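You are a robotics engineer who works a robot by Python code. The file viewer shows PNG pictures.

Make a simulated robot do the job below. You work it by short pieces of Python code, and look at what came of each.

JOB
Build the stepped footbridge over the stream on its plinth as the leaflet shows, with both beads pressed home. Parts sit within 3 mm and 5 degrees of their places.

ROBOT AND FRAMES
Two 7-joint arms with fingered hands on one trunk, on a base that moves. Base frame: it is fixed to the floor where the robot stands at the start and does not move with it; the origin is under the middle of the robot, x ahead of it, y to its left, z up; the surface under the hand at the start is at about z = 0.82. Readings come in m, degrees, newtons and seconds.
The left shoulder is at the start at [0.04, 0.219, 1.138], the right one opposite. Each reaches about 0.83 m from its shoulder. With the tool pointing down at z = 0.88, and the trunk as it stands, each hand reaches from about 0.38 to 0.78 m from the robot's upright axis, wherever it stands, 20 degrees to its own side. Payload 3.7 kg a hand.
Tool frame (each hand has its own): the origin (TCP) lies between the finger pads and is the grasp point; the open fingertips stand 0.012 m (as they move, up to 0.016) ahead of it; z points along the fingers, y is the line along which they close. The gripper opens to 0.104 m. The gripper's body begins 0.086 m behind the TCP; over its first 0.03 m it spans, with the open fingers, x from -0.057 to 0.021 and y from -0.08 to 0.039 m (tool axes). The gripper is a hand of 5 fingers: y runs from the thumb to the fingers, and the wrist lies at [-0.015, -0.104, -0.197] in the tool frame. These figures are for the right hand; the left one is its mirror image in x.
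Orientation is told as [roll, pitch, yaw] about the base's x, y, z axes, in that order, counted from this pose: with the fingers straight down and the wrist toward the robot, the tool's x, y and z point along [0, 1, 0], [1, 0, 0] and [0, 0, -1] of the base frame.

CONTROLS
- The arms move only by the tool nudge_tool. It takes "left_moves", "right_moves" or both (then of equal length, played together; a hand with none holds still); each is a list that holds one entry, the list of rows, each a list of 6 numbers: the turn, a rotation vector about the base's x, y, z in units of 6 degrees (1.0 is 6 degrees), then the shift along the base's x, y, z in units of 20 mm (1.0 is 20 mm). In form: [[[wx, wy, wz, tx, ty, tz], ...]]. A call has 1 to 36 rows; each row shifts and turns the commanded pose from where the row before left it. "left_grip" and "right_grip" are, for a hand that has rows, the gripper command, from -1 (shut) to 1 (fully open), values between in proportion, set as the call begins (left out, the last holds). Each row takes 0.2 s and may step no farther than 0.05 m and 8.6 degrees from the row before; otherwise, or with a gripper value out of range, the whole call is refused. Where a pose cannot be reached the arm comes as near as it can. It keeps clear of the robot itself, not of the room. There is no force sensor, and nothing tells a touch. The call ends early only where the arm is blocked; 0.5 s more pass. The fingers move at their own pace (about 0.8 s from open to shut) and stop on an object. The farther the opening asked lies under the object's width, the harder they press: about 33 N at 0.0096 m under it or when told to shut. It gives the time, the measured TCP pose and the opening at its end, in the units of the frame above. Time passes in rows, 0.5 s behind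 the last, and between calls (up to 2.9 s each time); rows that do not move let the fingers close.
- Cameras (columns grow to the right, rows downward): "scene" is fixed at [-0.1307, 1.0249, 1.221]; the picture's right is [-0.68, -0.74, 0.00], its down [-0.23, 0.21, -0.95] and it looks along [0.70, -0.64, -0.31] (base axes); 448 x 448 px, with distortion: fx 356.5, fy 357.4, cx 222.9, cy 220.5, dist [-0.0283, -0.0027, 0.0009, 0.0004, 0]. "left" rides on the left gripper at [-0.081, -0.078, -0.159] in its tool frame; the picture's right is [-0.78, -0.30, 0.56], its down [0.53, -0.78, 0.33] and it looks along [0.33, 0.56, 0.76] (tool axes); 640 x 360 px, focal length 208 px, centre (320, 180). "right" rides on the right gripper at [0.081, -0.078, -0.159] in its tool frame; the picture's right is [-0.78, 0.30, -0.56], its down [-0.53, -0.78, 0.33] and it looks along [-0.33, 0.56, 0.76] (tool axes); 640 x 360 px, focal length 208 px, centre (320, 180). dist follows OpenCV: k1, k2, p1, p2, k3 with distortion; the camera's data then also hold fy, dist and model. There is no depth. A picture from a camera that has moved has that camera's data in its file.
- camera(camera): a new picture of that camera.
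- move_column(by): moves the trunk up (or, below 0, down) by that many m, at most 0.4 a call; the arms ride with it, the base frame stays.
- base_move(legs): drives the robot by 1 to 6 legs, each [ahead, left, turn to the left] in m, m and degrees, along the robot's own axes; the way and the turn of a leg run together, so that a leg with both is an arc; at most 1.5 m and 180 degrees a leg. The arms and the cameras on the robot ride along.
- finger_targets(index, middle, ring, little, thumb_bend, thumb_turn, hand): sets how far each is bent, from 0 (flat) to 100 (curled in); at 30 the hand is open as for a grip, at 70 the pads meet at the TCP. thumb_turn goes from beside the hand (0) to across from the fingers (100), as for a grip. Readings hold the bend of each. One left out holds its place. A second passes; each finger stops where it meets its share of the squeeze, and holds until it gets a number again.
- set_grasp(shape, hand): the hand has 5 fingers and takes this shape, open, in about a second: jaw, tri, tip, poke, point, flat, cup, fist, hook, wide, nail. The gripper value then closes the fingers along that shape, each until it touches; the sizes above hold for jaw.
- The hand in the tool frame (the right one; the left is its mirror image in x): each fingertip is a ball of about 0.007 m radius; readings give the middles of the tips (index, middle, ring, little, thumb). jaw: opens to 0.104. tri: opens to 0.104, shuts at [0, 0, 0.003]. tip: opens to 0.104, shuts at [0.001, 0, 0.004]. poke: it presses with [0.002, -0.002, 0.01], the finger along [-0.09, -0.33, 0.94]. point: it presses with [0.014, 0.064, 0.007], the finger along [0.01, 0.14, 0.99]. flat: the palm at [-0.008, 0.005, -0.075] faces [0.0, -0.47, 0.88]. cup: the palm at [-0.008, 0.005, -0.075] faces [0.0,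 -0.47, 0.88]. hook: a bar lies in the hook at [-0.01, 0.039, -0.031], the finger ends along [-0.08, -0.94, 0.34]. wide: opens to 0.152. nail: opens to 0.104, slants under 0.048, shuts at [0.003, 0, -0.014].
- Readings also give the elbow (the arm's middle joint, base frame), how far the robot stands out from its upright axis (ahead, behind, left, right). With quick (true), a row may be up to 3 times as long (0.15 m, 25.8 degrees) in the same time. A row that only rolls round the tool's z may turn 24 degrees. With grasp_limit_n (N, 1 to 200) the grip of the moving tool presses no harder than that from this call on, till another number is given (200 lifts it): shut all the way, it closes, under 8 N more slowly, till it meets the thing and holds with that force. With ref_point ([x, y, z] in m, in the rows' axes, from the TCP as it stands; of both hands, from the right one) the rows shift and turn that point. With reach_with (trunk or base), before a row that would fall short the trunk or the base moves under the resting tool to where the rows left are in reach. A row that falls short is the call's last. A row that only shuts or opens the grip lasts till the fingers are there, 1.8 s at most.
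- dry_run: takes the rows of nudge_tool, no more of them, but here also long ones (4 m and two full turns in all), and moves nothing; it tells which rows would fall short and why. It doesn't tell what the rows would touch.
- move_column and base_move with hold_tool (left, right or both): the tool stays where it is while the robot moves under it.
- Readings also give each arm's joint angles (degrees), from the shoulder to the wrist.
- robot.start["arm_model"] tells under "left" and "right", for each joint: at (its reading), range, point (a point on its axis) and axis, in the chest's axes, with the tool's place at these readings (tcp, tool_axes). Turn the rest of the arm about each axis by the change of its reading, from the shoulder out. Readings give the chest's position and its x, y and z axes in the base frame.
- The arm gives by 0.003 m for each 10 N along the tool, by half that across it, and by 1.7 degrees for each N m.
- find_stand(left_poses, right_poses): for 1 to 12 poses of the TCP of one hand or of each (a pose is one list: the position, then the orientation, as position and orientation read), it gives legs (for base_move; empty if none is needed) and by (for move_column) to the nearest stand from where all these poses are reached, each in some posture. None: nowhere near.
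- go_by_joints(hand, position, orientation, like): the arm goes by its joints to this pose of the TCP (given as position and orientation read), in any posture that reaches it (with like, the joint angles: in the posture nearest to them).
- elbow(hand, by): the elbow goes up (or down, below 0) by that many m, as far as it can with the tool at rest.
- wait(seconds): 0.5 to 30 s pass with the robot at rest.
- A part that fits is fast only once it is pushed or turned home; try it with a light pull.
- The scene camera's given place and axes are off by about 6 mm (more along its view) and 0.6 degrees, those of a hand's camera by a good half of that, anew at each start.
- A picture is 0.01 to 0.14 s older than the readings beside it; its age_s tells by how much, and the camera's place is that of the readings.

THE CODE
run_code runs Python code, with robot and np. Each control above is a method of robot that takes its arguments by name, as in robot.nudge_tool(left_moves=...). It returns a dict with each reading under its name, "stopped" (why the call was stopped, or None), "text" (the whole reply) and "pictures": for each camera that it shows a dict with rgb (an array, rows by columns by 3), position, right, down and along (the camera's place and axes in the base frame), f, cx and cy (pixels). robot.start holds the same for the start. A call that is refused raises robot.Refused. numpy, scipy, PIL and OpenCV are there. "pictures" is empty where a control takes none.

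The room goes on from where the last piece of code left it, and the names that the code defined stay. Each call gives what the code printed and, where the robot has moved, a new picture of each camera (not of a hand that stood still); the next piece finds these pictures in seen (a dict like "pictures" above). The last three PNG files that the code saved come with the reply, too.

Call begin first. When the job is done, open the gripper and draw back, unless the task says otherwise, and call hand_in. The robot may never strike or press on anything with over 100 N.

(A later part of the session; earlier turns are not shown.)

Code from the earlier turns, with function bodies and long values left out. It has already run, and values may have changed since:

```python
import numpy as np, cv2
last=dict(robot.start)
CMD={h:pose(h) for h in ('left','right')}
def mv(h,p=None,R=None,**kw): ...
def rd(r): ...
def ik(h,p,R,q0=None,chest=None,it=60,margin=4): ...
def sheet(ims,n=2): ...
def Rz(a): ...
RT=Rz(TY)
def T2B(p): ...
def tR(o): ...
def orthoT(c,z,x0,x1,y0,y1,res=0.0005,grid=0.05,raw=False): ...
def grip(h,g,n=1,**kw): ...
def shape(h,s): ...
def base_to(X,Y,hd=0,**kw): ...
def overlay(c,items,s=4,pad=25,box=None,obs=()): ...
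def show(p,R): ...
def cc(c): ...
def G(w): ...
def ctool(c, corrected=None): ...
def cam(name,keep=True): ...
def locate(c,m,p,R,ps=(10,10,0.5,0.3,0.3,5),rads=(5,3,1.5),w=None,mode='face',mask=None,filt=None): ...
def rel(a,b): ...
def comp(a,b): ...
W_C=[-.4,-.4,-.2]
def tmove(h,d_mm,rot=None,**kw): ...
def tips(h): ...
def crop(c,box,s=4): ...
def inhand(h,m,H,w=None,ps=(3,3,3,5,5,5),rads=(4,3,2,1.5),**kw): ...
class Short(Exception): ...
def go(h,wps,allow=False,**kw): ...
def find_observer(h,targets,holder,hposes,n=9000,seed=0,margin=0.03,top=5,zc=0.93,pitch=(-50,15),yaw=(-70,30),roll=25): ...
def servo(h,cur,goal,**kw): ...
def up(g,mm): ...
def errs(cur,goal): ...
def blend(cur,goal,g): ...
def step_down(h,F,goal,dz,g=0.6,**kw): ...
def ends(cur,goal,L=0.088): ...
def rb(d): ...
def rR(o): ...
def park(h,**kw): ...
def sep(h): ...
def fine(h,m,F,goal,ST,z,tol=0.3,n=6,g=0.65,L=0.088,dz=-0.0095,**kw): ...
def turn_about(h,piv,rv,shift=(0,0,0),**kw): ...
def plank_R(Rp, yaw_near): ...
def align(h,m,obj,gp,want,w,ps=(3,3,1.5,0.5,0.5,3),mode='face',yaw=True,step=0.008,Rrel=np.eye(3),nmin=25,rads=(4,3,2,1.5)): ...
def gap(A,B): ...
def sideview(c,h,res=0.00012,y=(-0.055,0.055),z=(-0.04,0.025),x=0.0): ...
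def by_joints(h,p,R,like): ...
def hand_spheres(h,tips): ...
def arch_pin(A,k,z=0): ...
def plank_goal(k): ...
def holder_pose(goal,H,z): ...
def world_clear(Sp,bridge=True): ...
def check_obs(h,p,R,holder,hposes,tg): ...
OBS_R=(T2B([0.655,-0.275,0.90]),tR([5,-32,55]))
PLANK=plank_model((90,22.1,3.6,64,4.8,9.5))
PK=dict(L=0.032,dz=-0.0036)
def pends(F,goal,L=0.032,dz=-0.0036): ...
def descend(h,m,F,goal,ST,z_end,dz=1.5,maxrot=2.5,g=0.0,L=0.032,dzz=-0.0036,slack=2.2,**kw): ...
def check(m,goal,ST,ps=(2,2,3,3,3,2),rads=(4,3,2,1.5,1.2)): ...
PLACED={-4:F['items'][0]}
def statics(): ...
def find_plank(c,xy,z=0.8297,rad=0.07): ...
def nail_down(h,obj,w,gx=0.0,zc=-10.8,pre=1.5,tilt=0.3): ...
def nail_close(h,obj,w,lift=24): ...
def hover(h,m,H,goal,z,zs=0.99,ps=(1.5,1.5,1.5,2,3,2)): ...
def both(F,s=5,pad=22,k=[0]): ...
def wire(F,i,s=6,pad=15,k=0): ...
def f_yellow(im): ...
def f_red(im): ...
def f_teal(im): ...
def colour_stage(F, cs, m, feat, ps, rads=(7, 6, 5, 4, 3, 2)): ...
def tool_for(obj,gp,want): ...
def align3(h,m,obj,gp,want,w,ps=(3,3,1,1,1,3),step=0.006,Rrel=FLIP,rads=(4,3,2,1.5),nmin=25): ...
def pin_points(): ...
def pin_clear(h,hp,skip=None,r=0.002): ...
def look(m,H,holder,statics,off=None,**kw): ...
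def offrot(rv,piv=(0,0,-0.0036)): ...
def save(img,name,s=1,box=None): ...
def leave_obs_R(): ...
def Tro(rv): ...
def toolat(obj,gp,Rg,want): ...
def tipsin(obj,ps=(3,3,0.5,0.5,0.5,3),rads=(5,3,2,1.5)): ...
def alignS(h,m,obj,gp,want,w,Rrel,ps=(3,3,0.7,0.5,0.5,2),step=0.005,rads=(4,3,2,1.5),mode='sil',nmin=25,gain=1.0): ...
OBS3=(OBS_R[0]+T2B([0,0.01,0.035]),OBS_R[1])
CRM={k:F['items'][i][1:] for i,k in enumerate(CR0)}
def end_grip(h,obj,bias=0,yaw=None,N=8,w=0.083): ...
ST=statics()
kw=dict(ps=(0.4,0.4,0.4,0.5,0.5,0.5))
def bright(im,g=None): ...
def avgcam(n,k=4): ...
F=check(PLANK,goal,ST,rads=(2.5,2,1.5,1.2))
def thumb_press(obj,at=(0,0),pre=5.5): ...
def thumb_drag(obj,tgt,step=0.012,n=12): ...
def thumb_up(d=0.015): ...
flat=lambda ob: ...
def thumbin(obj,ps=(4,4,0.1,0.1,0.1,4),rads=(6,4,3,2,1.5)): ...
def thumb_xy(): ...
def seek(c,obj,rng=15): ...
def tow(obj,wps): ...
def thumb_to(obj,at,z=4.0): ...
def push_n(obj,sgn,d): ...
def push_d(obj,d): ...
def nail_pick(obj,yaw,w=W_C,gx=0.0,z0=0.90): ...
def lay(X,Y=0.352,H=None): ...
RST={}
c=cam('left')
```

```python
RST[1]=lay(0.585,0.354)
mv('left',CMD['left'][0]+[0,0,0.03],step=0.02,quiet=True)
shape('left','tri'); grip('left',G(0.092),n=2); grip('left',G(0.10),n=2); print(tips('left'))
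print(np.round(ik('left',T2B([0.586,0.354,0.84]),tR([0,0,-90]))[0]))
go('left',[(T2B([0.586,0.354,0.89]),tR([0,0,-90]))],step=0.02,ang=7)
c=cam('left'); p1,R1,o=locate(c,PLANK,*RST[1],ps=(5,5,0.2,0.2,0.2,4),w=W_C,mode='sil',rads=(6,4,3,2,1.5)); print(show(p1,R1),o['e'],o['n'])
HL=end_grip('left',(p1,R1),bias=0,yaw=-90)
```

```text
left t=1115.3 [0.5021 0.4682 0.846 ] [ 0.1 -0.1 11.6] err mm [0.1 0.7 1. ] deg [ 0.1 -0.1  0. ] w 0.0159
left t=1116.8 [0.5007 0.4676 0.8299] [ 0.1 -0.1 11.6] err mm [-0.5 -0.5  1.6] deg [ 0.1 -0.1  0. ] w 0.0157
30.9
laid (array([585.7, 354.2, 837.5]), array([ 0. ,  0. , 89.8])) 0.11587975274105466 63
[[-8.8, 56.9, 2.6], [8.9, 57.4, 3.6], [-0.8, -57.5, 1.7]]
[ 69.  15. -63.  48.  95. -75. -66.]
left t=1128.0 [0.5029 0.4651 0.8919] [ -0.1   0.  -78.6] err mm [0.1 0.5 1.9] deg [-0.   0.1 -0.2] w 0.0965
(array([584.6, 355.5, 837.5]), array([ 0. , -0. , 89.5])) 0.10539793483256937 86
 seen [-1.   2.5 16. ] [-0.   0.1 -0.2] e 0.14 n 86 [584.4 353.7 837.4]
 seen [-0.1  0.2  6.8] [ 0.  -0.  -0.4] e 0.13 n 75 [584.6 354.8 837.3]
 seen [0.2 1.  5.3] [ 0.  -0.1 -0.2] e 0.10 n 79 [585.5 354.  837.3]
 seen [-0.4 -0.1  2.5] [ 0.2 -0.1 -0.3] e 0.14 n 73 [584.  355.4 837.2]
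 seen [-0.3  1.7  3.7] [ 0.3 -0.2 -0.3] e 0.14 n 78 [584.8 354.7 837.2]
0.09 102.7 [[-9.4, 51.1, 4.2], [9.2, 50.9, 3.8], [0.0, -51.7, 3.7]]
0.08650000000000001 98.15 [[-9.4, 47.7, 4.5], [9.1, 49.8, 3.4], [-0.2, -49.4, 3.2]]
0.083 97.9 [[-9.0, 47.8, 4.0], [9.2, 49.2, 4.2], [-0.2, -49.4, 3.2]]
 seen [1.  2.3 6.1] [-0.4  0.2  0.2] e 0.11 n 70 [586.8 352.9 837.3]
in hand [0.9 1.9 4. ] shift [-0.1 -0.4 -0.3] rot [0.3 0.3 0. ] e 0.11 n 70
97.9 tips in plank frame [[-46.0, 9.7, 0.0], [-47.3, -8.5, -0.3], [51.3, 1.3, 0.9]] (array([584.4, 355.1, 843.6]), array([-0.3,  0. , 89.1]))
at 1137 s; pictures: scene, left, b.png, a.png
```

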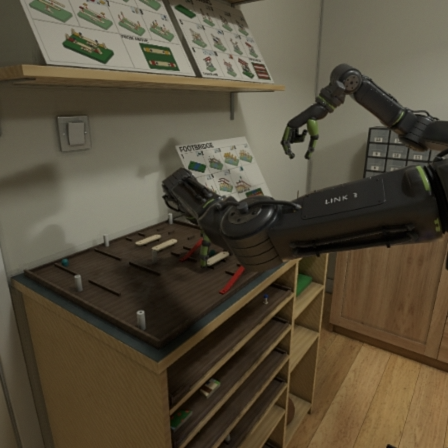

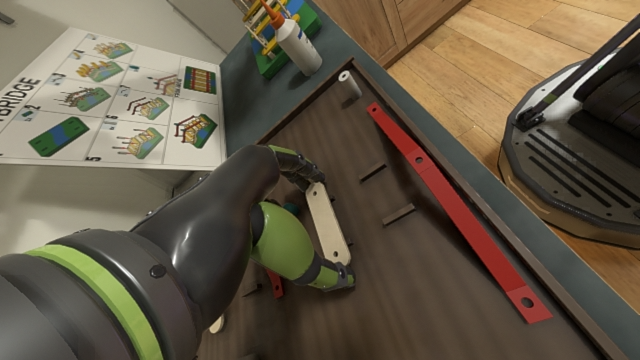

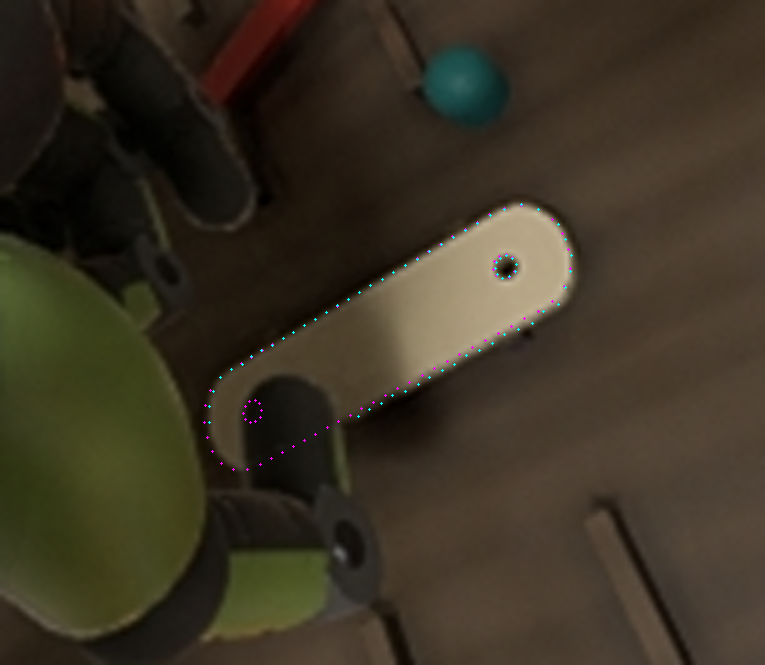

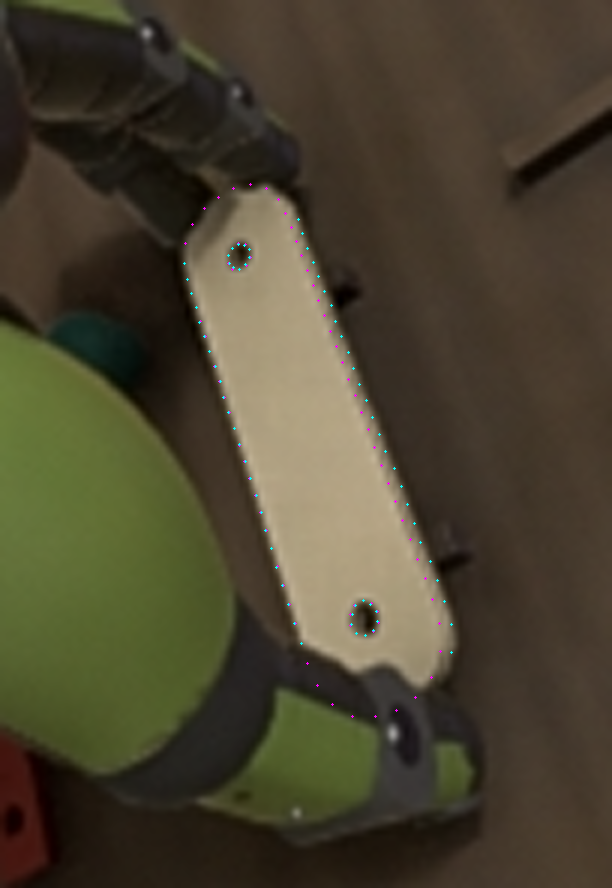

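```python
def regrip(dz=0.0022):
    mv('left',CMD['left'][0]-[0,0,0.0075],step=0.004,quiet=True)
    grip('left',G(0.094),n=2); mv('left',CMD['left'][0]-[0,0,dz+0.0005],quiet=True)
    c=cam('left'); obj,c,o,t=alignS('left',PLANK,(np.r_[comp(ctool(c),HL)[0][:2],0.8374],flat(comp(ctool(c),HL))[1]),np.array([0,0,-0.0018]),None,W_C,HL[1].T,ps=(3,3,0.2,0.3,0.3,2))
    for w_ in (0.090,0.0865,0.083):
        r=grip('left',G(w_),n=2,grasp_limit_n=8); print(w_,sep('left'),tips('left'))
    obj,c,o,t=alignS('left',PLANK,obj,np.array([0,0,-0.0018]),None,W_C,HL[1].T,ps=(3,3,0.2,0.5,0.5,3)); H=rel(ctool(c),obj)
    mv('left',CMD['left'][0]+[0,0,0.008],step=0.004,quiet=True)
    H,c,cur,o=inhand('left',PLANK,H,W_C,ps=(2,2,2,3,3,3),mode='sil',rads=(6,5,4,3,2,1.5))
    tp=np.array(last['left_fingertips']); print(sep('left'),'tips in plank frame',np.round((tp[[0,1,4]]-H[0])@H[1]*1000,1).tolist(),show(*cur))
    save(overlay(cc(c),[(PLANK,*cur)],6,obs=[o],pad=30),'a.png'); return H
HL=regrip()
```

```text
seen [-0.2  1.   2.1] [ 0.2 -0.3  0.7] e 0.11 n 69 [583.3 352.9 837.3]
0.09 99.9 [[-9.1, 48.9, 3.7], [9.4, 51.1, 3.7], [0.4, -49.9, 3.5]]
0.0865 99.25 [[-9.1, 48.9, 4.7], [9.4, 49.0, 4.1], [-0.8, -50.3, 3.0]]
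0.083 98.35 [[-9.3, 48.9, 4.8], [9.4, 49.0, 4.1], [0.5, -49.4, 4.8]]
 seen [1.  2.4 2.3] [ 0.3 -0.5  1.1] e 0.12 n 65 [584.5 351.3 837.3]
in hand [1.1 2.4 0.6] shift [0.1 0.  0.1] rot [-0.1 -0.3 -0. ] e 0.09 n 66
98.35 tips in plank frame [[-46.7, 9.3, -4.1], [-46.4, -9.4, -3.3], [51.8, 1.8, -4.3]] (array([584.3, 354. , 844.9]), array([ 0.5, -0.3, 88.2]))
at 1144 s; pictures: scene, a.png
```

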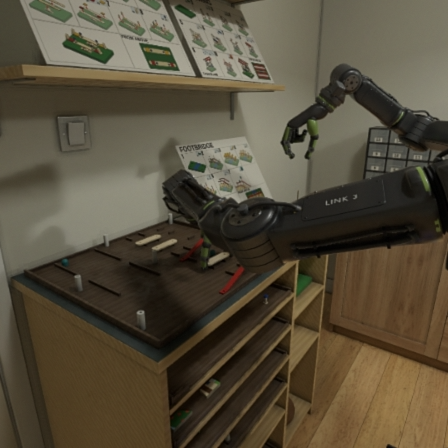

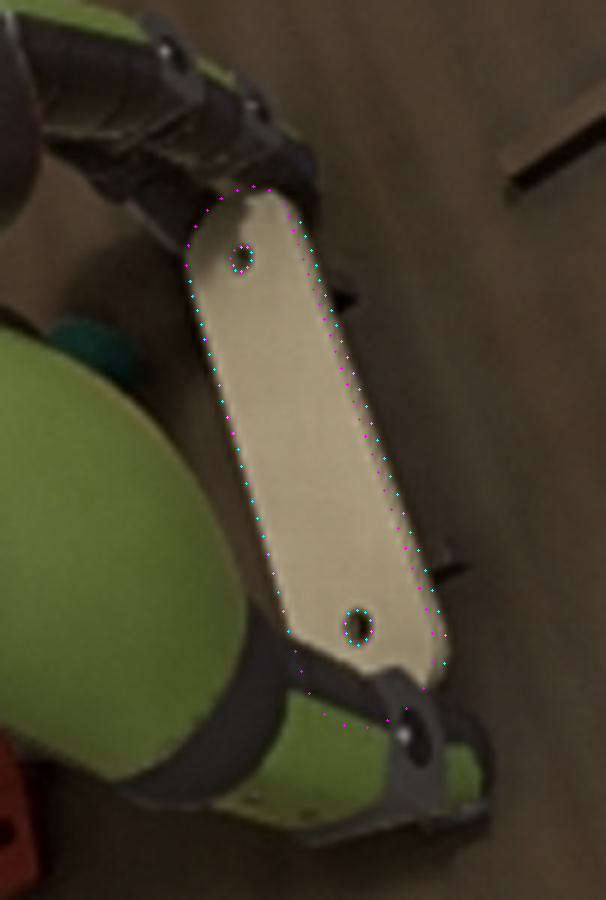

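```python
print(last['left_bend'])
r=rd(robot.finger_targets(hand='left',ring=3,little=3)); print(np.round(np.array(last['left_fingertips'])*1000,1).tolist(),r['left_bend'])
r=rd(robot.wait(seconds=3)); print(np.round(np.array(last['left_fingertips'])*1000,1).tolist(),r['left_bend'])
H2,c,cur,o=inhand('left',PLANK,HL,W_C,ps=(2,2,2,3,3,3),mode='sil',rads=(6,5,4,3,2,1.5)); print(show(*cur))
save(overlay(cc(c),[(PLANK,*cur)],5,obs=[o],pad=50),'a.png')
```

```text
[38.0, 37.0, 100.0, 100.0, 37.0, 98.0]
[[-9.1, 47.8, 4.0], [9.4, 49.0, 4.1], [26.9, -5.0, -58.6], [35.5, -6.3, -63.9], [0.5, -49.4, 4.8]] [38.0, 37.0, 97.0, 98.0, 37.0, 98.0]
[[-9.1, 47.8, 4.0], [9.4, 49.0, 4.1], [26.9, -4.2, -54.7], [35.5, -6.1, -62.5], [0.5, -49.4, 4.8]] [38.0, 37.0, 94.0, 96.0, 37.0, 98.0]
in hand [1.2 2.3 0.6] shift [ 0.1 -0.2 -0. ] rot [-0.2 -1.1 -0. ] e 0.09 n 66
(array([584.6, 353.9, 844.9]), array([ 1.6, -0. , 88.2]))
at 1148 s; pictures: scene, left, a.png
```

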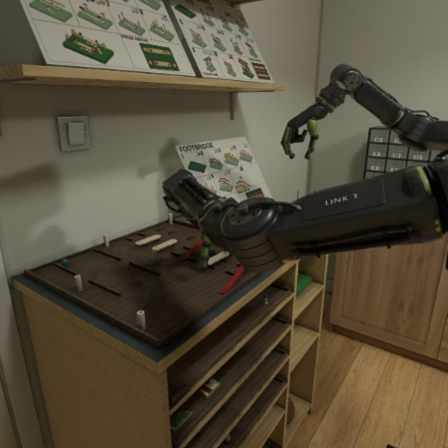

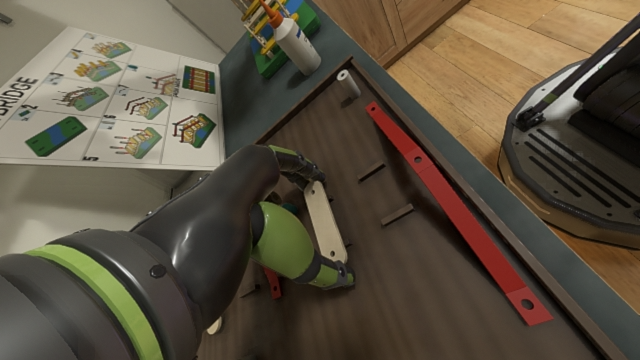

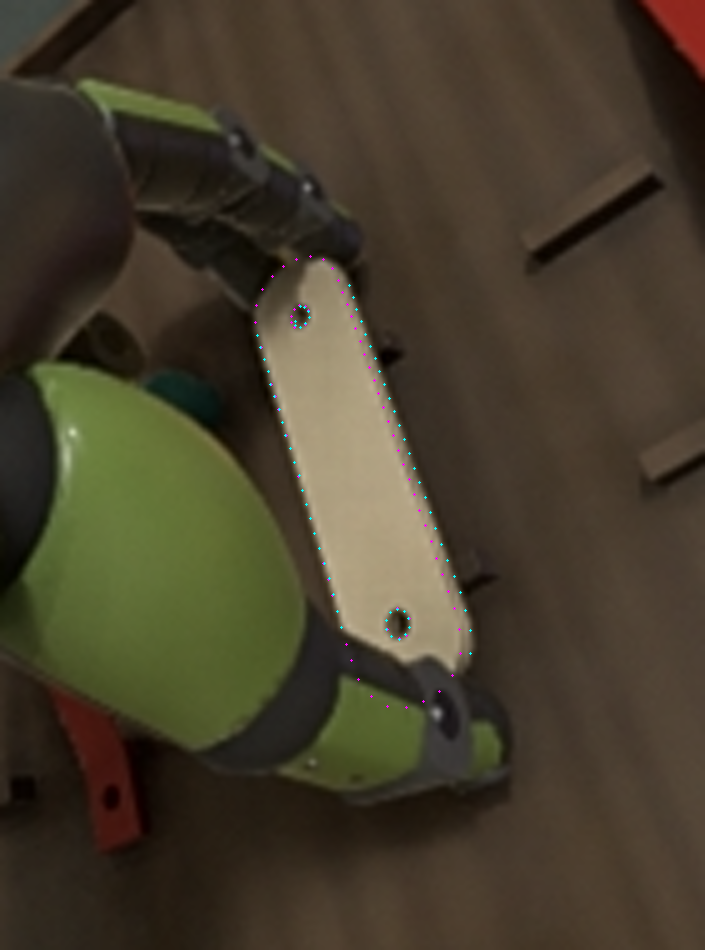

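```python
for i in range(4):
    r=rd(robot.finger_targets(hand='left',ring=3,little=3)); print(r['left_bend']); r=rd(robot.wait(seconds=3)); print(r['time'],r['left_bend'],sep('left'))
print(np.round(np.array(last['left_fingertips'])*1000,1).tolist())
H2,c,cur,o=inhand('left',PLANK,HL,W_C,ps=(2,2,2,3,3,3),mode='sil',rads=(6,5,4,3,2,1.5)); print(show(*cur))
```

```text
[38.0, 37.0, 89.0, 92.0, 37.0, 98.0]
1152.2 [38.0, 37.0, 86.0, 90.0, 37.0, 98.0] 97.19999999999999
[38.0, 37.0, 82.0, 85.0, 37.0, 98.0]
1156.4 [38.0, 37.0, 80.0, 83.0, 37.0, 98.0] 97.19999999999999
[38.0, 37.0, 75.0, 79.0, 37.0, 98.0]
1160.6 [38.0, 37.0, 74.0, 78.0, 37.0, 98.0] 97.19999999999999
[38.0, 37.0, 67.0, 74.0, 36.0, 99.0]
1164.8 [38.0, 37.0, 63.0, 73.0, 36.0, 99.0] 97.19999999999999
[[-9.1, 47.8, 4.0], [9.4, 49.0, 4.1], [28.5, 25.4, -14.8], [42.8, 12.1, -26.6], [0.5, -49.4, 4.8]]
in hand [1.2 2.3 0.6] shift [ 0.1 -0.1 -0.1] rot [-0.2 -1.2 -0.1] e 0.09 n 65
(array([584.6, 353.8, 844.9]), array([ 1.7, -0.1, 88.2]))
at 1165 s; pictures: scene
```

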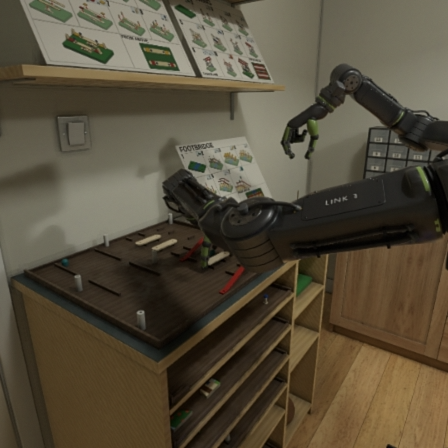

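```python
mv('left',CMD['left'][0]+[0,0,0.025],step=0.008,quiet=True)
def flatten():
    for i in range(30):
        r=rd(robot.finger_targets(hand='left',ring=0,little=0))
        if max(r['left_bend'][2:4])<6: break
    print(i,r['time'],r['left_bend'],sep('left')); print(np.round(np.array(last['left_fingertips'])*1000,1).tolist())
flatten()
H2,c,cur,o=inhand('left',PLANK,HL,W_C,ps=(2,2,2,3,3,3),mode='sil',rads=(6,5,4,3,2,1.5)); print(show(*cur))
```

```text
29 1194.5 [38.0, 37.0, 0.0, 8.0, 33.0, 98.0] 96.69999999999999
[[-9.1, 47.8, 4.0], [8.4, 50.0, 3.9], [32.1, 97.0, -24.1], [51.5, 72.2, -33.1], [0.3, -48.9, 3.0]]
in hand [1.3 2.2 0.2] shift [ 0.2 -0.2 -0.4] rot [ 0.4 -0.6 -0. ] e 0.10 n 66
(array([584.2, 355.2, 870.2]), array([ 1.1, -0.5, 88.2]))
at 1195 s; pictures: scene, left
```

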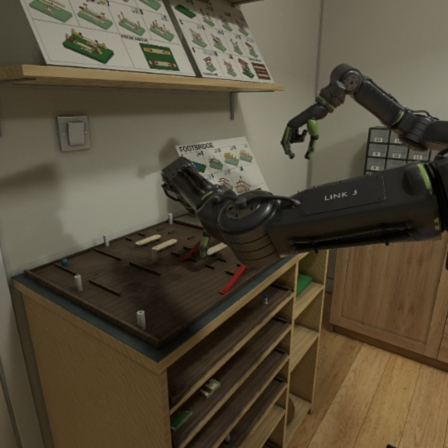

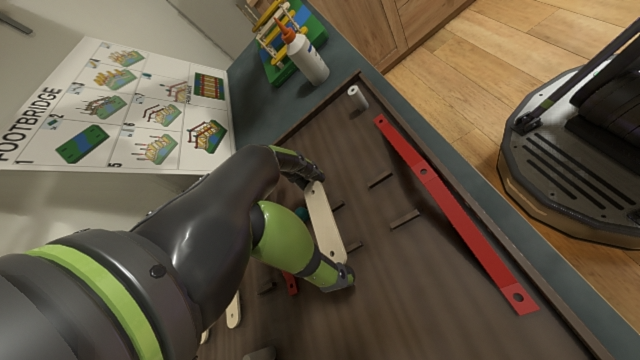

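```python
HL=(H2[0],H2[1]@Rz(180))
go('left',[(T2B([0.585,0.36,0.93]),CMD['left'][1]),(T2B([0.56,0.42,0.99]),tR([0,0,-15]))],step=0.015,ang=5); park('left',step=0.02,ang=5)
H2,c,cur,o=inhand('left',PLANK,HL,W_C,ps=(2,2,1,2,2,3),mode='sil',rads=(4,3,2,1.5)); print(sep('left'),last['left_bend'])
base_to(0.0,-0.17,0)
goal=plank_goal(-1); hp=holder_pose(goal,HL,3); print(show(*hp),np.round(ik('left',*hp)[0]),[pin_clear('left',holder_pose(goal,HL,z)) for z in (0,3,6,20,40)])
tg=[comp(up(goal,10),(np.array([s*0.032,0,0]),np.eye(3)))[0] for s in (1,-1)]
for ob in (OBS_R,OBS3): check_obs('right',*ob,'left',[hp],tg)
```

```text
left t=1199.2 [0.4634 0.5231 0.9904] [-0.2 -0.3 -3.7] err mm [-0.7 -0.9  0.4] deg [-0.2 -0.3 -0.3] w 0.0828
left t=1201.3 [0.4077 0.599  1.0595] [-0.  -0.2 11.7] err mm [-0.5  0.1 -0.5] deg [ 0.  -0.2  0.2] w 0.0824
in hand [1.5 2.4 0.4] shift [0.2 0.2 0.2] rot [-0.1 -1.   0.3] e 0.08 n 55
96.69999999999999 [38.0, 37.0, 0.0, 8.0, 33.0, 98.0]
base (array([-0.0039, -0.1681]), 0.09999999999999964) t 1204.4 [0.628, 0.355, 0.512, 0.543]
(array([ 536.1, -113.5,  884.5]), array([179.4,  -1. ,  91. ])) [ 67.  24. -72. 100.  34. -88.  69.] [(np.float64(7.1), array([ 25.,  35., -51.])), (np.float64(8.4), array([ 25.,  35., -48.])), (np.float64(8.9), array([ 25.,  35., -45.])), (np.float64(14.0), array([25., 34.,  5.])), (np.float64(14.0), array([25., 34.,  5.]))]
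[ 58.  29. -49.  59. 111. -47. -59.] 0.0001 cam [ 0.512 -0.363  0.999] bridge 0.06 gap 0.134 uv [[190.0, 108.0], [107.0, 78.0]] hid [False False]
[ 61.  30. -50.  63. 108. -47. -52.] 0.0 cam [ 0.512 -0.353  1.034] bridge 0.053 gap 0.122 uv [[180.0, 139.0], [98.0, 118.0]] hid [False False]
at 1204 s; pictures: scene, right, left
```

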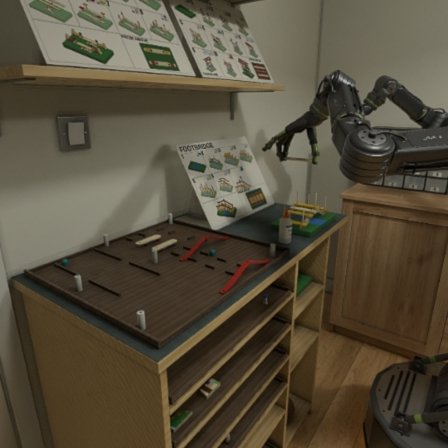

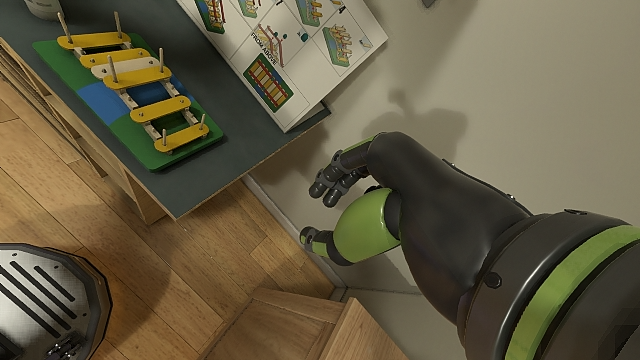

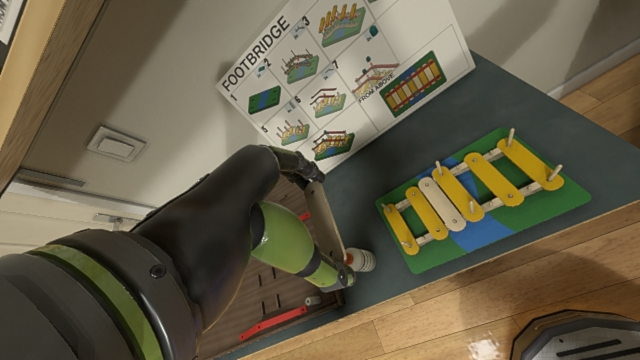

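```python
def cream_hover(k,H,obs=None):
    global ST,goal,F,kw
    goal=plank_goal(k); s=np.sign(k)
    if obs is not None: go('right',[(T2B([0.62,-0.33,1.0]),tR([5,-20,45])),obs],step=0.025)
    ST=statics(); z0=68 if abs(k)==1 else 84; hp=holder_pose(goal,H,z0)
    go('left',[(np.r_[hp[0][:2],1.01],hp[1]),hp],step=0.02,ang=6)
    F=look(PLANK,H,'left',ST,ps=(1.5,1.5,1.5,2,2,2),rads=(3,2,1.5,1.2)); print(errs(F['cur'],goal))
    if abs(k)==3:
        servo('left',F['cur'],up(goal,52),step=0.01); F=look(PLANK,F['H'],'left',ST,ps=(1,1,1,1.5,1.5,1.5),rads=(3,2,1.5,1.2)); print(errs(F['cur'],goal))
    servo('left',F['cur'],up((goal[0]+T2B([0,0.001*s,0]),goal[1]),22),step=0.01)
    F=look(PLANK,F['H'],'left',ST,ps=(1,1,1,1,1,1)); print(errs(F['cur'],goal),sep('left'))
    save(sheet([bright(wire(F,0,pad=25),1.5),bright(wire(F,1,pad=45),1.5)]),'a.png')
cream_hover(-1,H2,OBS3)
```

```text
right t=1207.1 [ 0.6943 -0.1291  0.9342] [  5.5 -32.2  66.4] err mm [-0.6 -1.2 -0.8] deg [0.4 0.3 0.1] w 0.026
left t=1209.9 [ 0.5485 -0.0048  0.9483] [ 1.9 -0.5 12.8] err mm [ 0.6 -1.2 -1.4] deg [-0.  -0.  -0.1] w 0.0824
 hand shift [-0.3 -0.2 -0.8] [ 0.4 -1.5 -0.4] e 0.20 [77, 91]
(array([ 0.7 , -2.39, 69.64]), array([-1.26,  0.37,  0.19]))
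left t=1211.3 [ 0.546  -0.0016  0.902 ] [ 3.  -1.  12.6] err mm [-0.9  0.7 -0. ] deg [-0.2 -0.2 -0.1] w 0.0824
 hand shift [-0.1 -0.1 -0.2] [ 0.2 -0.7 -0.1] e 0.19 [86, 96]
(array([ 0.17,  0.29, 21.84]), array([-0.93,  0.09,  0.25])) 96.69999999999999
at 1211 s; pictures: scene, right, left, a.png
```

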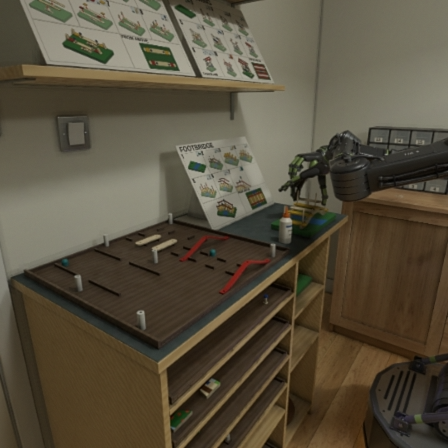

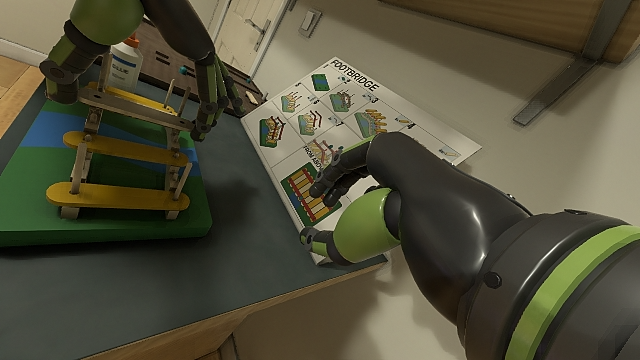

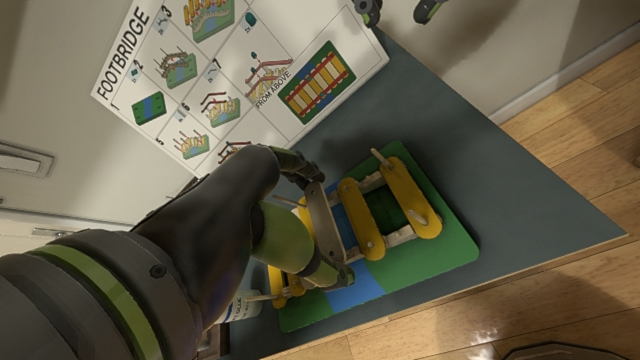

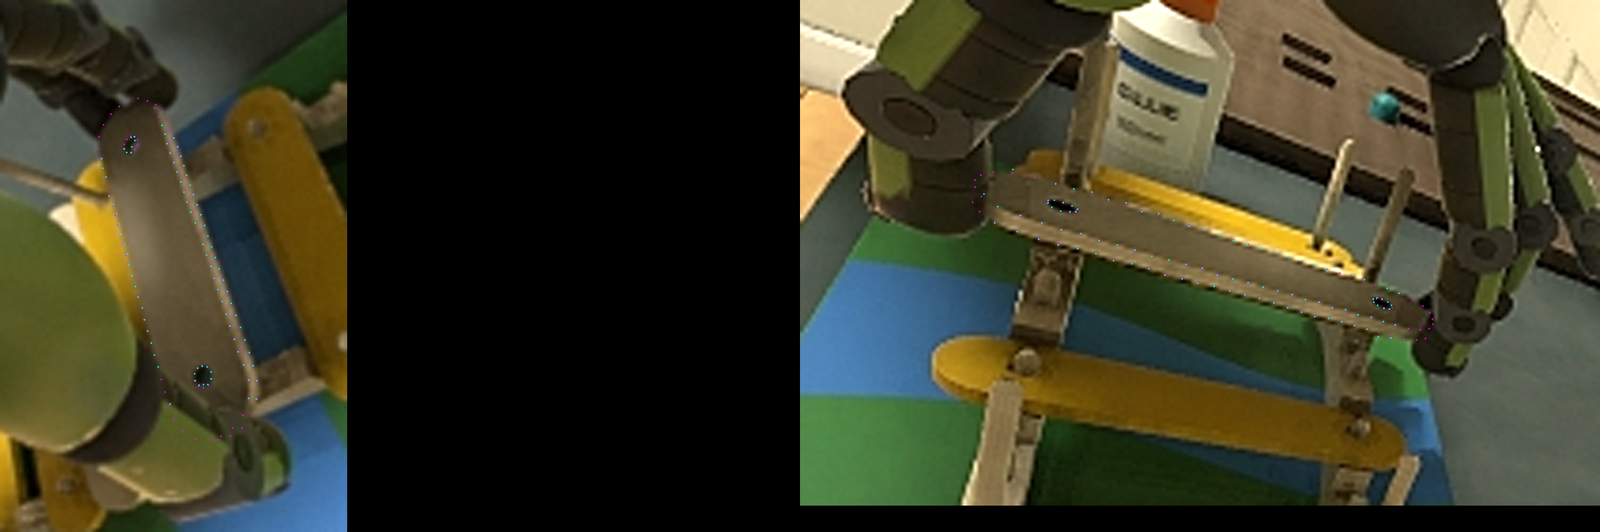

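```python
def cream_insert(k,zend=3.5):
    global F,kw
    s=np.sign(k); kw=dict(ps=(0.5,0.5,0.5,0.6,0.6,0.6)); gb=(goal[0]+T2B([0,0.0002*s,0]),goal[1])
    servo('left',F['cur'],up((goal[0]+T2B([0,0.0006*s,0]),goal[1]),15),step=0.005,quiet=True); F=look(PLANK,F['H'],'left',ST,**kw)
    F,ok=fine('left',PLANK,F,gb,ST,z=12.3,tol=0.5,**PK,**kw); print(ok)
    if ok: F,ok=descend('left',PLANK,F,gb,ST,zend,maxrot=2.5,**kw); print(ok)
    print(sep('left'),tips('left')); save(sheet([bright(wire(F,0,pad=25,s=7),1.8),bright(wire(F,1,pad=30,s=7),1.8)]),'a.png'); return ok
ok=cream_insert(-1)
```

```text
hand shift [0.  0.  0.1] [0.1 0.4 0. ] e 0.18 [80, 99]
  ends [[-0.34, 0.56, 15.7], [-0.34, 0.3, 15.93]] rot [0.17 0.21 0.24]
 hand shift [0. 0. 0.] [ 0.   0.1 -0. ] e 0.19 [75, 97]
  ends [[-0.08, 0.27, 11.37], [-0.07, 0.61, 11.7]] rot [ 0.36  0.29 -0.31]
 hand shift [-0.  -0.1 -0.1] [-0.1 -0.1  0. ] e 0.17 [77, 102]
  ends [[0.49, -0.53, 13.21], [0.49, -0.72, 12.93]] rot [ 0.23 -0.25  0.17]
 hand shift [-0.1 -0.  -0.1] [ 0.1  0.  -0.1] e 0.18 [73, 98]
  ends [[-0.38, -0.88, 11.95], [-0.38, -1.03, 11.91]] rot [ 0.28 -0.03  0.14]
 hand shift [0.1 0.1 0.2] [ 0.1 -0.1  0. ] e 0.19 [72, 98]
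  ends [[-0.98, -0.23, 11.64], [-0.98, -0.38, 11.63]] rot [ 0.11 -0.01  0.13]
 hand shift [-0.1  0.  -0.2] [ 0.  -0.1 -0. ] e 0.18 [72, 97]
  ends [[0.0, -0.04, 11.81], [0.0, 0.33, 12.02]] rot [-0.53  0.19 -0.33]
True
  ends [[0.3, 0.0, 11.2], [0.3, 0.3, 11.2]] rot [-0.08  0.   -0.27] slip [ 0.1 -0.1  0.1] [-0.2  0.2  0.1] lag 0.8
  ends [[0.7, 0.3, 9.5], [0.7, 0.8, 9.5]] rot [-0.42 -0.01 -0.46] slip [0.1 0.  0.3] [-0.2 -0.1  0.3] lag 0.5
  ends [[0.8, 0.4, 8.5], [0.8, 0.9, 8.4]] rot [-0.74 -0.14 -0.39] slip [0.  0.1 0.2] [-0.3 -0.4  0.2] lag 1.0
  ends [[0.9, 0.4, 7.1], [0.9, 0.5, 7.0]] rot [-0.54 -0.13 -0.08] slip [-0.3 -0.  -0.3] [-0.1 -0.3 -0.1] lag 1.1
  ends [[0.7, 0.2, 6.4], [0.7, -0.1, 6.1]] rot [-0.28 -0.21  0.24] slip [-0.7 -0.2 -0.8] [-0.   0.  -0.3] lag 1.8
  ends [[0.7, 0.4, 5.1], [0.7, -0.1, 5.2]] rot [0.24 0.02 0.4 ] slip [-0.5 -0.3 -0.5] [ 0.3  0.5 -0.5] lag 2.2
False
96.69999999999999 [[-9.1, 47.8, 4.0], [9.0, 49.1, 4.5], [0.3, -48.9, 3.0]]
at 1219 s; pictures: scene, left, a.png
```

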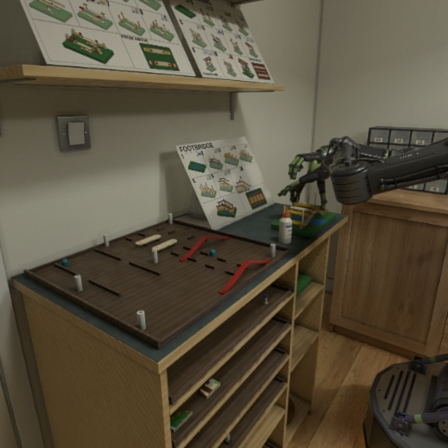

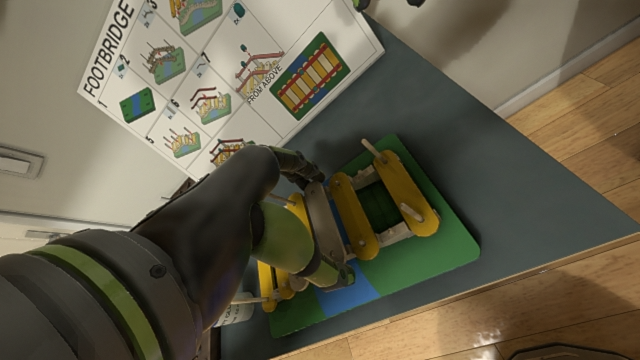

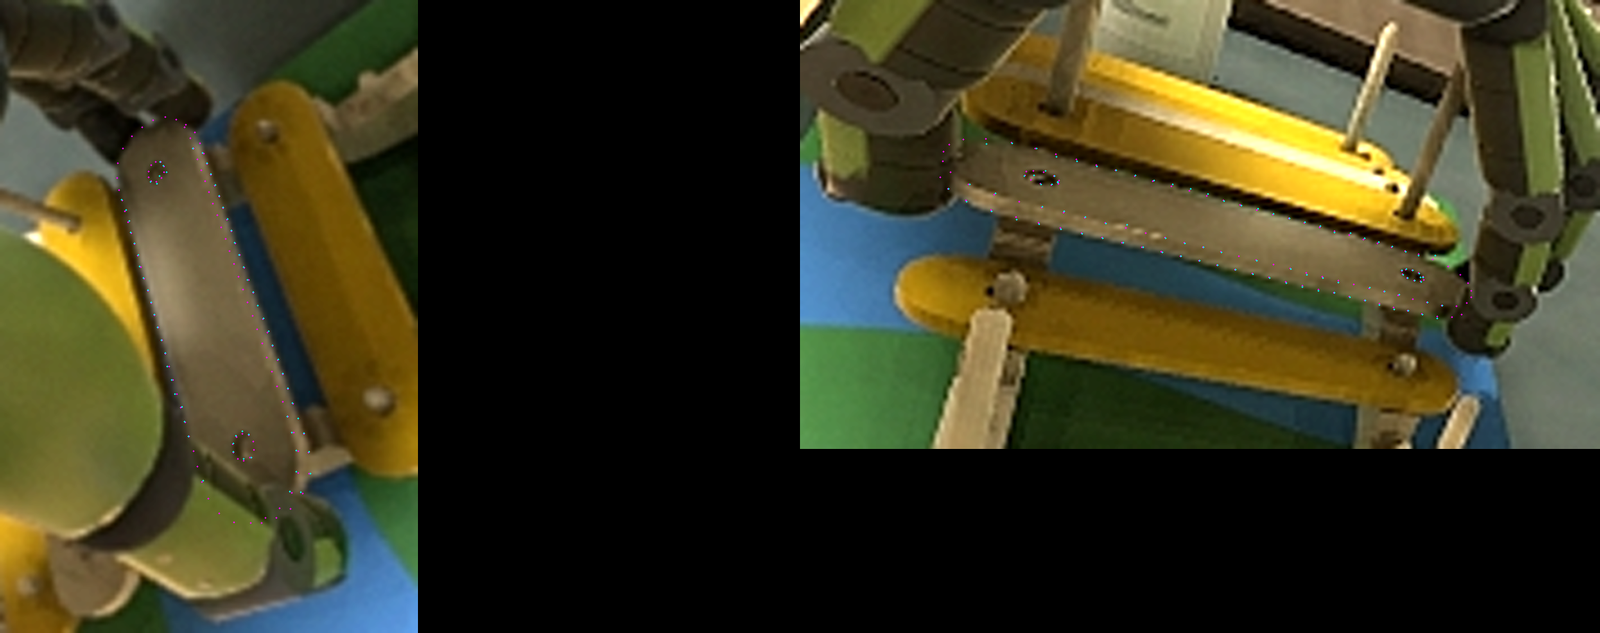

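```python
mv('left',CMD['left'][0]+T2B([-0.0007,-0.0003,-0.001]),quiet=True); F=look(PLANK,F['H'],'left',ST,**kw); print(np.round(pends(F,goal),1))
def let_go():
    for i in range(10):
        r=rd(robot.finger_targets(hand='left',index=31,middle=31,thumb_bend=29)); print(r['left_bend'],sep('left'),tips('left'))
        if sep('left')>108: break
let_go()
c=cam('right'); save(bright(crop(c,(30,60,240,180),6),1.7),'a.png')
```

```text
hand shift [0.4 0.3 0.6] [-0.2 -0.2  0.2] e 0.20 [63, 81]
[[ 0.7  0.   2.5]
 [ 0.7 -0.1  2.6]]
[37.0, 31.0, 0.0, 8.0, 33.0, 99.0] 105.7 [[-8.2, 49.2, 4.6], [9.8, 58.2, 3.7], [3.0, -56.5, 2.5]]
[32.0, 31.0, 0.0, 8.0, 34.0, 99.0] 116.8 [[-6.1, 56.3, 3.9], [11.3, 58.5, 4.1], [2.5, -60.5, 0.7]]
at 1222 s; pictures: scene, left, a.png
```

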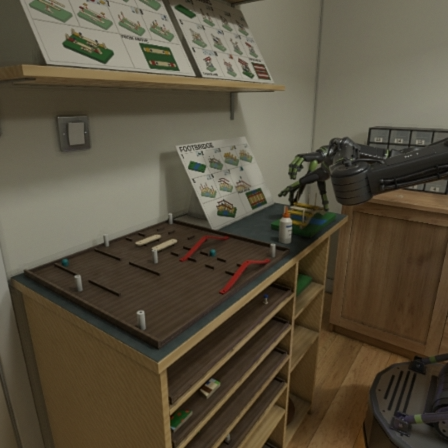

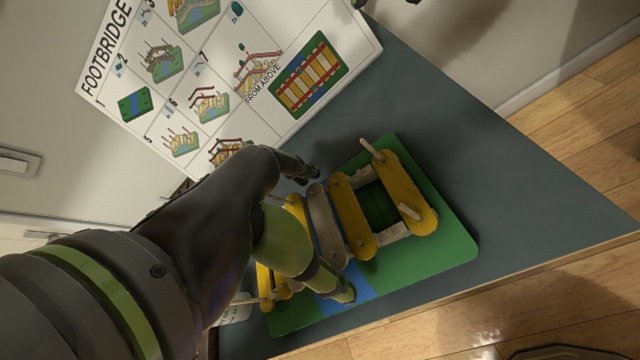

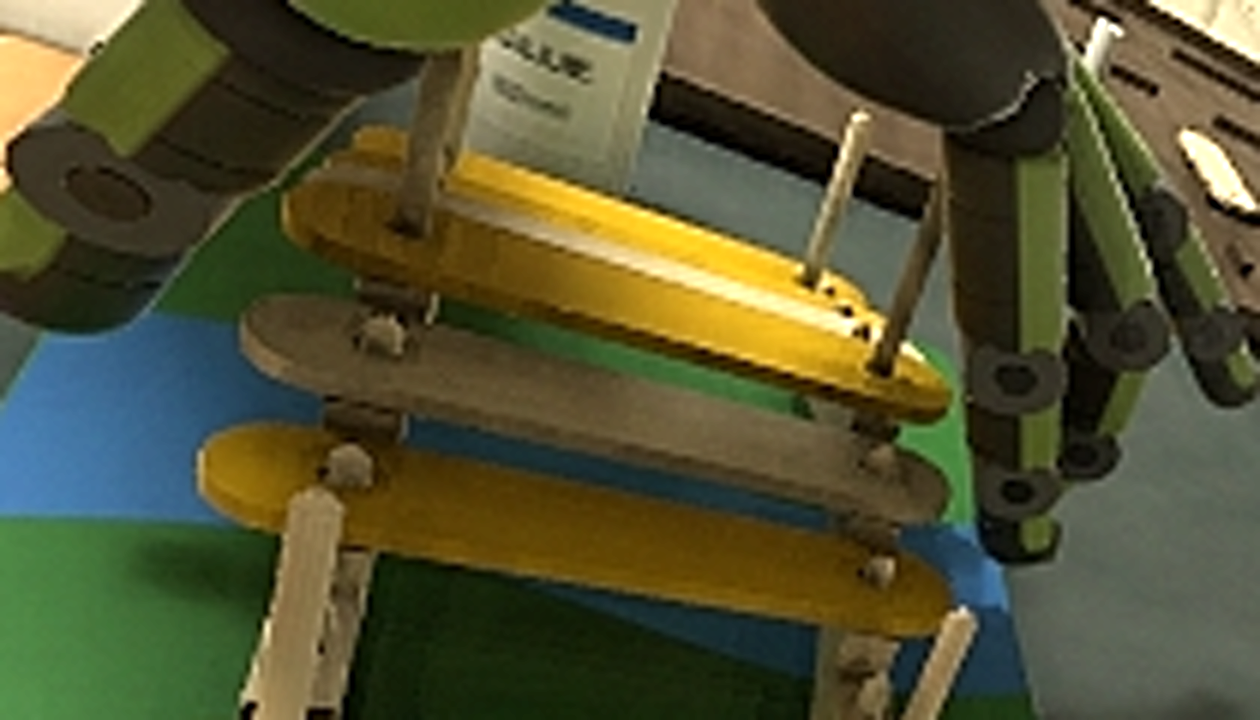

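```python
def cream_done(k):
    global F
    mv('left',CMD['left'][0]+T2B([0,0,0.085]),step=0.008); mv('left',CMD['left'][0]+T2B([0,0.06,0.0]),step=0.02,quiet=True)
    F=check(PLANK,goal,ST,rads=(2.5,2,1.5,1.2)); save(sheet([wire(F,0,pad=45,s=5),wire(F,1,pad=40,s=5)]),'b.png')
    e=errs(F['cur'],goal)[0]
    if np.abs(e).max()>1.5: raise Short('not seated')
    PLACED[k]=(PLANK,goal[0]+goal[1]@np.r_[e[:2]*0.6e-3,0],goal[1])
cream_done(-1)
leave_obs_R(); park('left')
grip('left',1.0,n=1,grasp_limit_n=200); shape('left','tri'); grip('left',G(0.092),n=2); grip('left',G(0.10),n=2); print(np.round(np.array(last['left_fingertips'])*1000,1).tolist())
base_to(0.02,0.28,0); base_to(0.108,0.30,-30)
```

```text
left t=1224.2 [ 0.5485 -0.0021  0.9665] [ 3.5 -1.1 12.1] err mm [ 1.5  0.7 -1. ] deg [ 0.1  0.  -0.1] w 0.1026
check (array([-0.38,  0.08,  0.12]), array([0.44, 0.17, 0.61])) e 0.19 [103, 104]
right t=1228.7 [ 0.5639 -0.2816  1.0786] [ 0.1 -0.2 31.5] err mm [-0.3 -2.1 -1.4] deg [ 0.2 -0.1 -0.2] w 0.026
left t=1230.2 [0.5007 0.1364 1.0628] [ 0.2 -0.1 11.8] err mm [2.1 0.6 2.8] deg [ 0.2 -0.1  0.1] w 0.1024
[[-8.0, 56.4, 3.6], [8.9, 57.6, 3.5], [25.5, -7.7, -55.1], [35.9, -8.5, -61.7], [-0.5, -57.6, 1.8]]
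base (array([0.0284, 0.2787]), -0.29999999999999893) t 1241.6 [0.594, 0.357, 0.506, 0.548]
base (array([0.1073, 0.3013]), -30.700000000000003) t 1244.8 [0.594, 0.357, 0.508, 0.546]
at 1245 s; pictures: scene, right, left, b.png
```

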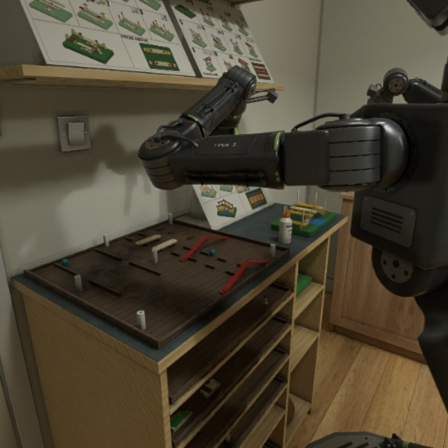

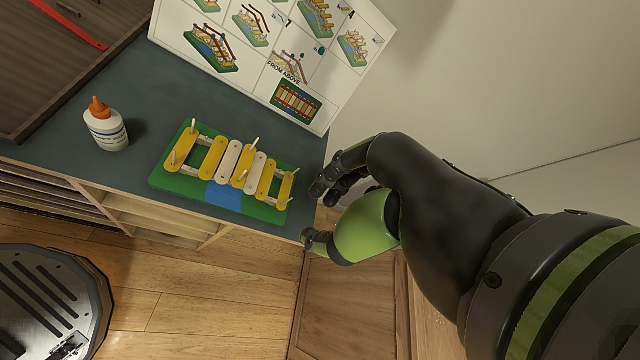

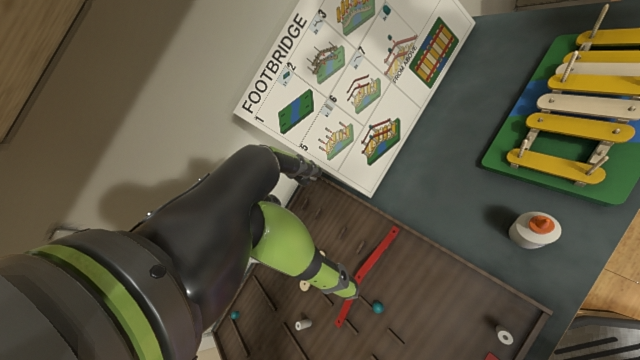

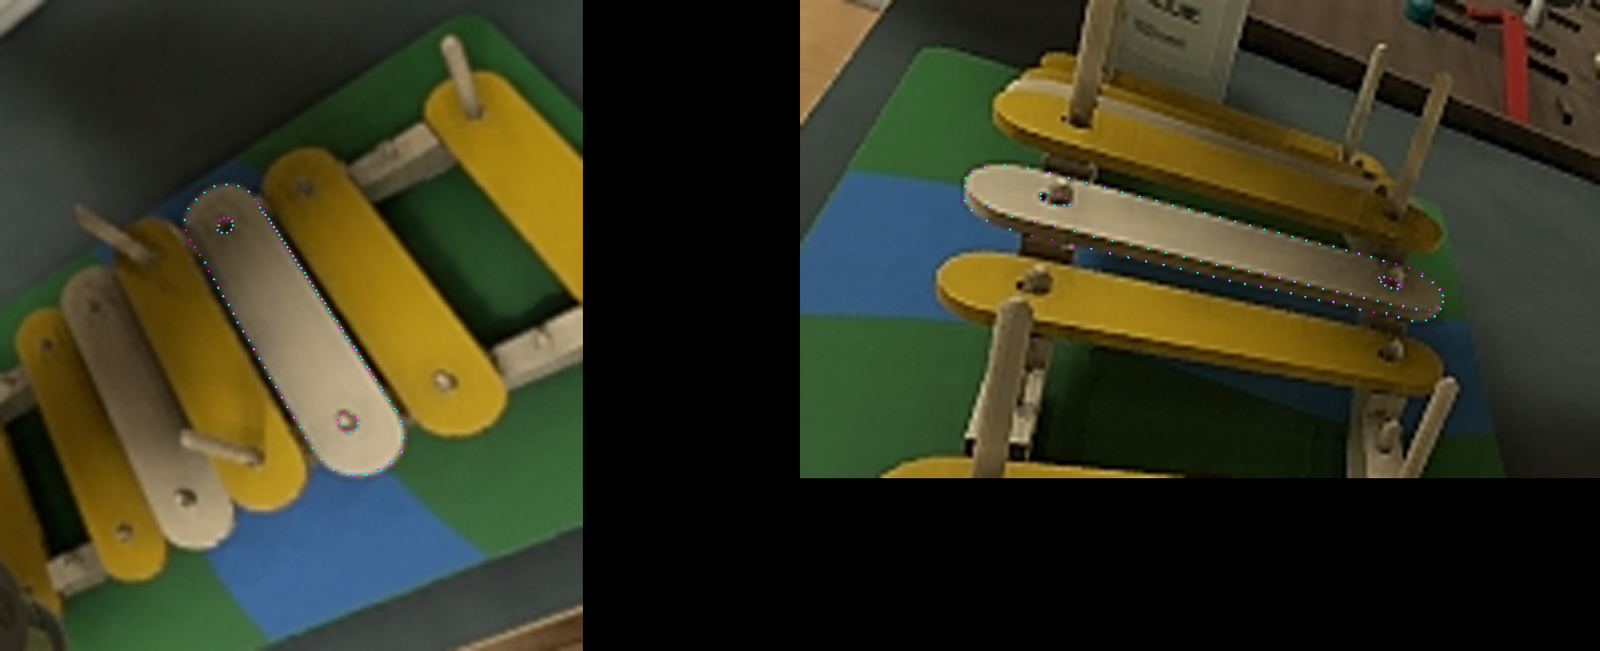

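```python
def end_grip(h,obj,yaw=-90,N=8):
    a=show(*obj)[1][2]; obj=(np.r_[obj[0][:2],0.8375],RT@Rz(a)); y=(a-yaw+90)%180-90+yaw
    Rg=tR([0,0,y]); Rrel=obj[1].T@Rg; gp=np.array([0,0,-0.0018]); want=np.array([0.1,1.3,3.4]); ps=(3,3,0.1,0.2,0.2,2)
    go(h,[(toolat(obj,gp,Rg,want+[0,0,12]),Rg)],step=0.01,quiet=True)
    obj,c,o,t=alignS(h,PLANK,obj,gp,want+[0,0,2],W_C,Rrel,ps=ps)
    for i in range(5):
        if i==1: grip(h,G(0.096),n=2,grasp_limit_n=N)
        obj,c,o,t=alignS(h,PLANK,obj,gp,None,W_C,Rrel,ps=ps); e=t[0]*1000-want
        if np.abs(e*[1,0.6,0.7]).max()<0.6 and i>0: break
        tmove(h,e*0.7,step=0.003,quiet=True)
    for w_ in (0.090,0.0865,0.083):
        r=grip(h,G(w_),n=2,grasp_limit_n=N); print(w_,sep(h),tips(h))
    obj,c,o,t=alignS(h,PLANK,obj,gp,None,W_C,Rrel,ps=(3,3,0.2,0.5,0.5,3),rads=(6,4,3,2,1.5)); H=rel(ctool(c),obj)
    mv(h,CMD[h][0]+[0,0,0.008],step=0.004,quiet=True)
    H,c,cur,o=inhand(h,PLANK,H,W_C,ps=(2,2,2,3,3,3),mode='sil',rads=(6,5,4,3,2,1.5))
    tp=np.array(last[h+'_fingertips']); print(sep(h),'tips in plank frame',np.round((tp[[0,1,4]]-H[0])@H[1]*1000,1).tolist(),show(*cur))
    save(overlay(cc(c),[(PLANK,*cur)],6,obs=[o],pad=30),'a.png'); return H
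go('left',[(T2B([0.68,0.355,0.96]),tR([0,0,-60])),(T2B([0.769,0.352,0.89]),tR([0,0,-90]))],step=0.025,ang=7)
c=cam('left'); p1,R1,o=locate(c,PLANK,*RST[3],ps=(6,6,0.2,0.2,0.2,4),w=W_C,mode='sil',rads=(8,6,4,3,2,1.5)); print(show(p1,R1),o['e'],o['n'])
HL=end_grip('left',(p1,R1))
```

```text
left t=1247.8 [0.6823 0.499  0.8898] [ -0.1   0.1 -78.6] err mm [-0.2 -0.4 -0.2] deg [ 0.1  0.1 -0.2] w 0.0981
(array([768. , 353.1, 837.5]), array([ 0. , -0. , 90.8])) 0.15386523747742709 86
 seen [ 0.5  0.2 13.6] [-0.1  0.1  0. ] e 0.15 n 78 [768.6 353.8 837.5]
 seen [-0.5  3.6  6.2] [ 0.   0.1 -0.1] e 0.12 n 78 [768.2 352.4 837.5]
 seen [-0.4  2.2  5.2] [-0.  0.  0.] e 0.11 n 71 [767.7 352.4 837.5]
 seen [-0.4  1.7  3.4] [ 0. -0. -0.] e 0.12 n 71 [766.5 351.5 837.4]
0.09 99.2 [[-9.6, 50.7, 4.8], [8.4, 49.1, 3.7], [0.9, -49.3, 4.1]]
0.0865 97.30000000000001 [[-9.6, 50.7, 4.8], [8.4, 49.1, 3.7], [0.3, -47.4, 4.0]]
0.083 96.1 [[-8.7, 51.3, 3.9], [9.0, 45.9, 3.5], [-0.2, -47.5, 3.2]]
 seen [0.3 4.8 3.5] [-0.  -0.4  3.4] e 0.14 n 63 [767.5 348.4 837.4]
in hand [0.9 4.3 2. ] shift [ 0.6 -0.5  0.2] rot [-0.6 -2.1  0. ] e 0.09 n 64
96.9 tips in plank frame [[-47.4, 6.6, -2.9], [-42.1, -10.8, -1.7], [51.9, 4.4, -1.7]] (array([768.7, 350.5, 845.3]), array([ 2.5,  0.5, 87.6]))
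at 1256 s; pictures: scene, left, a.png
```

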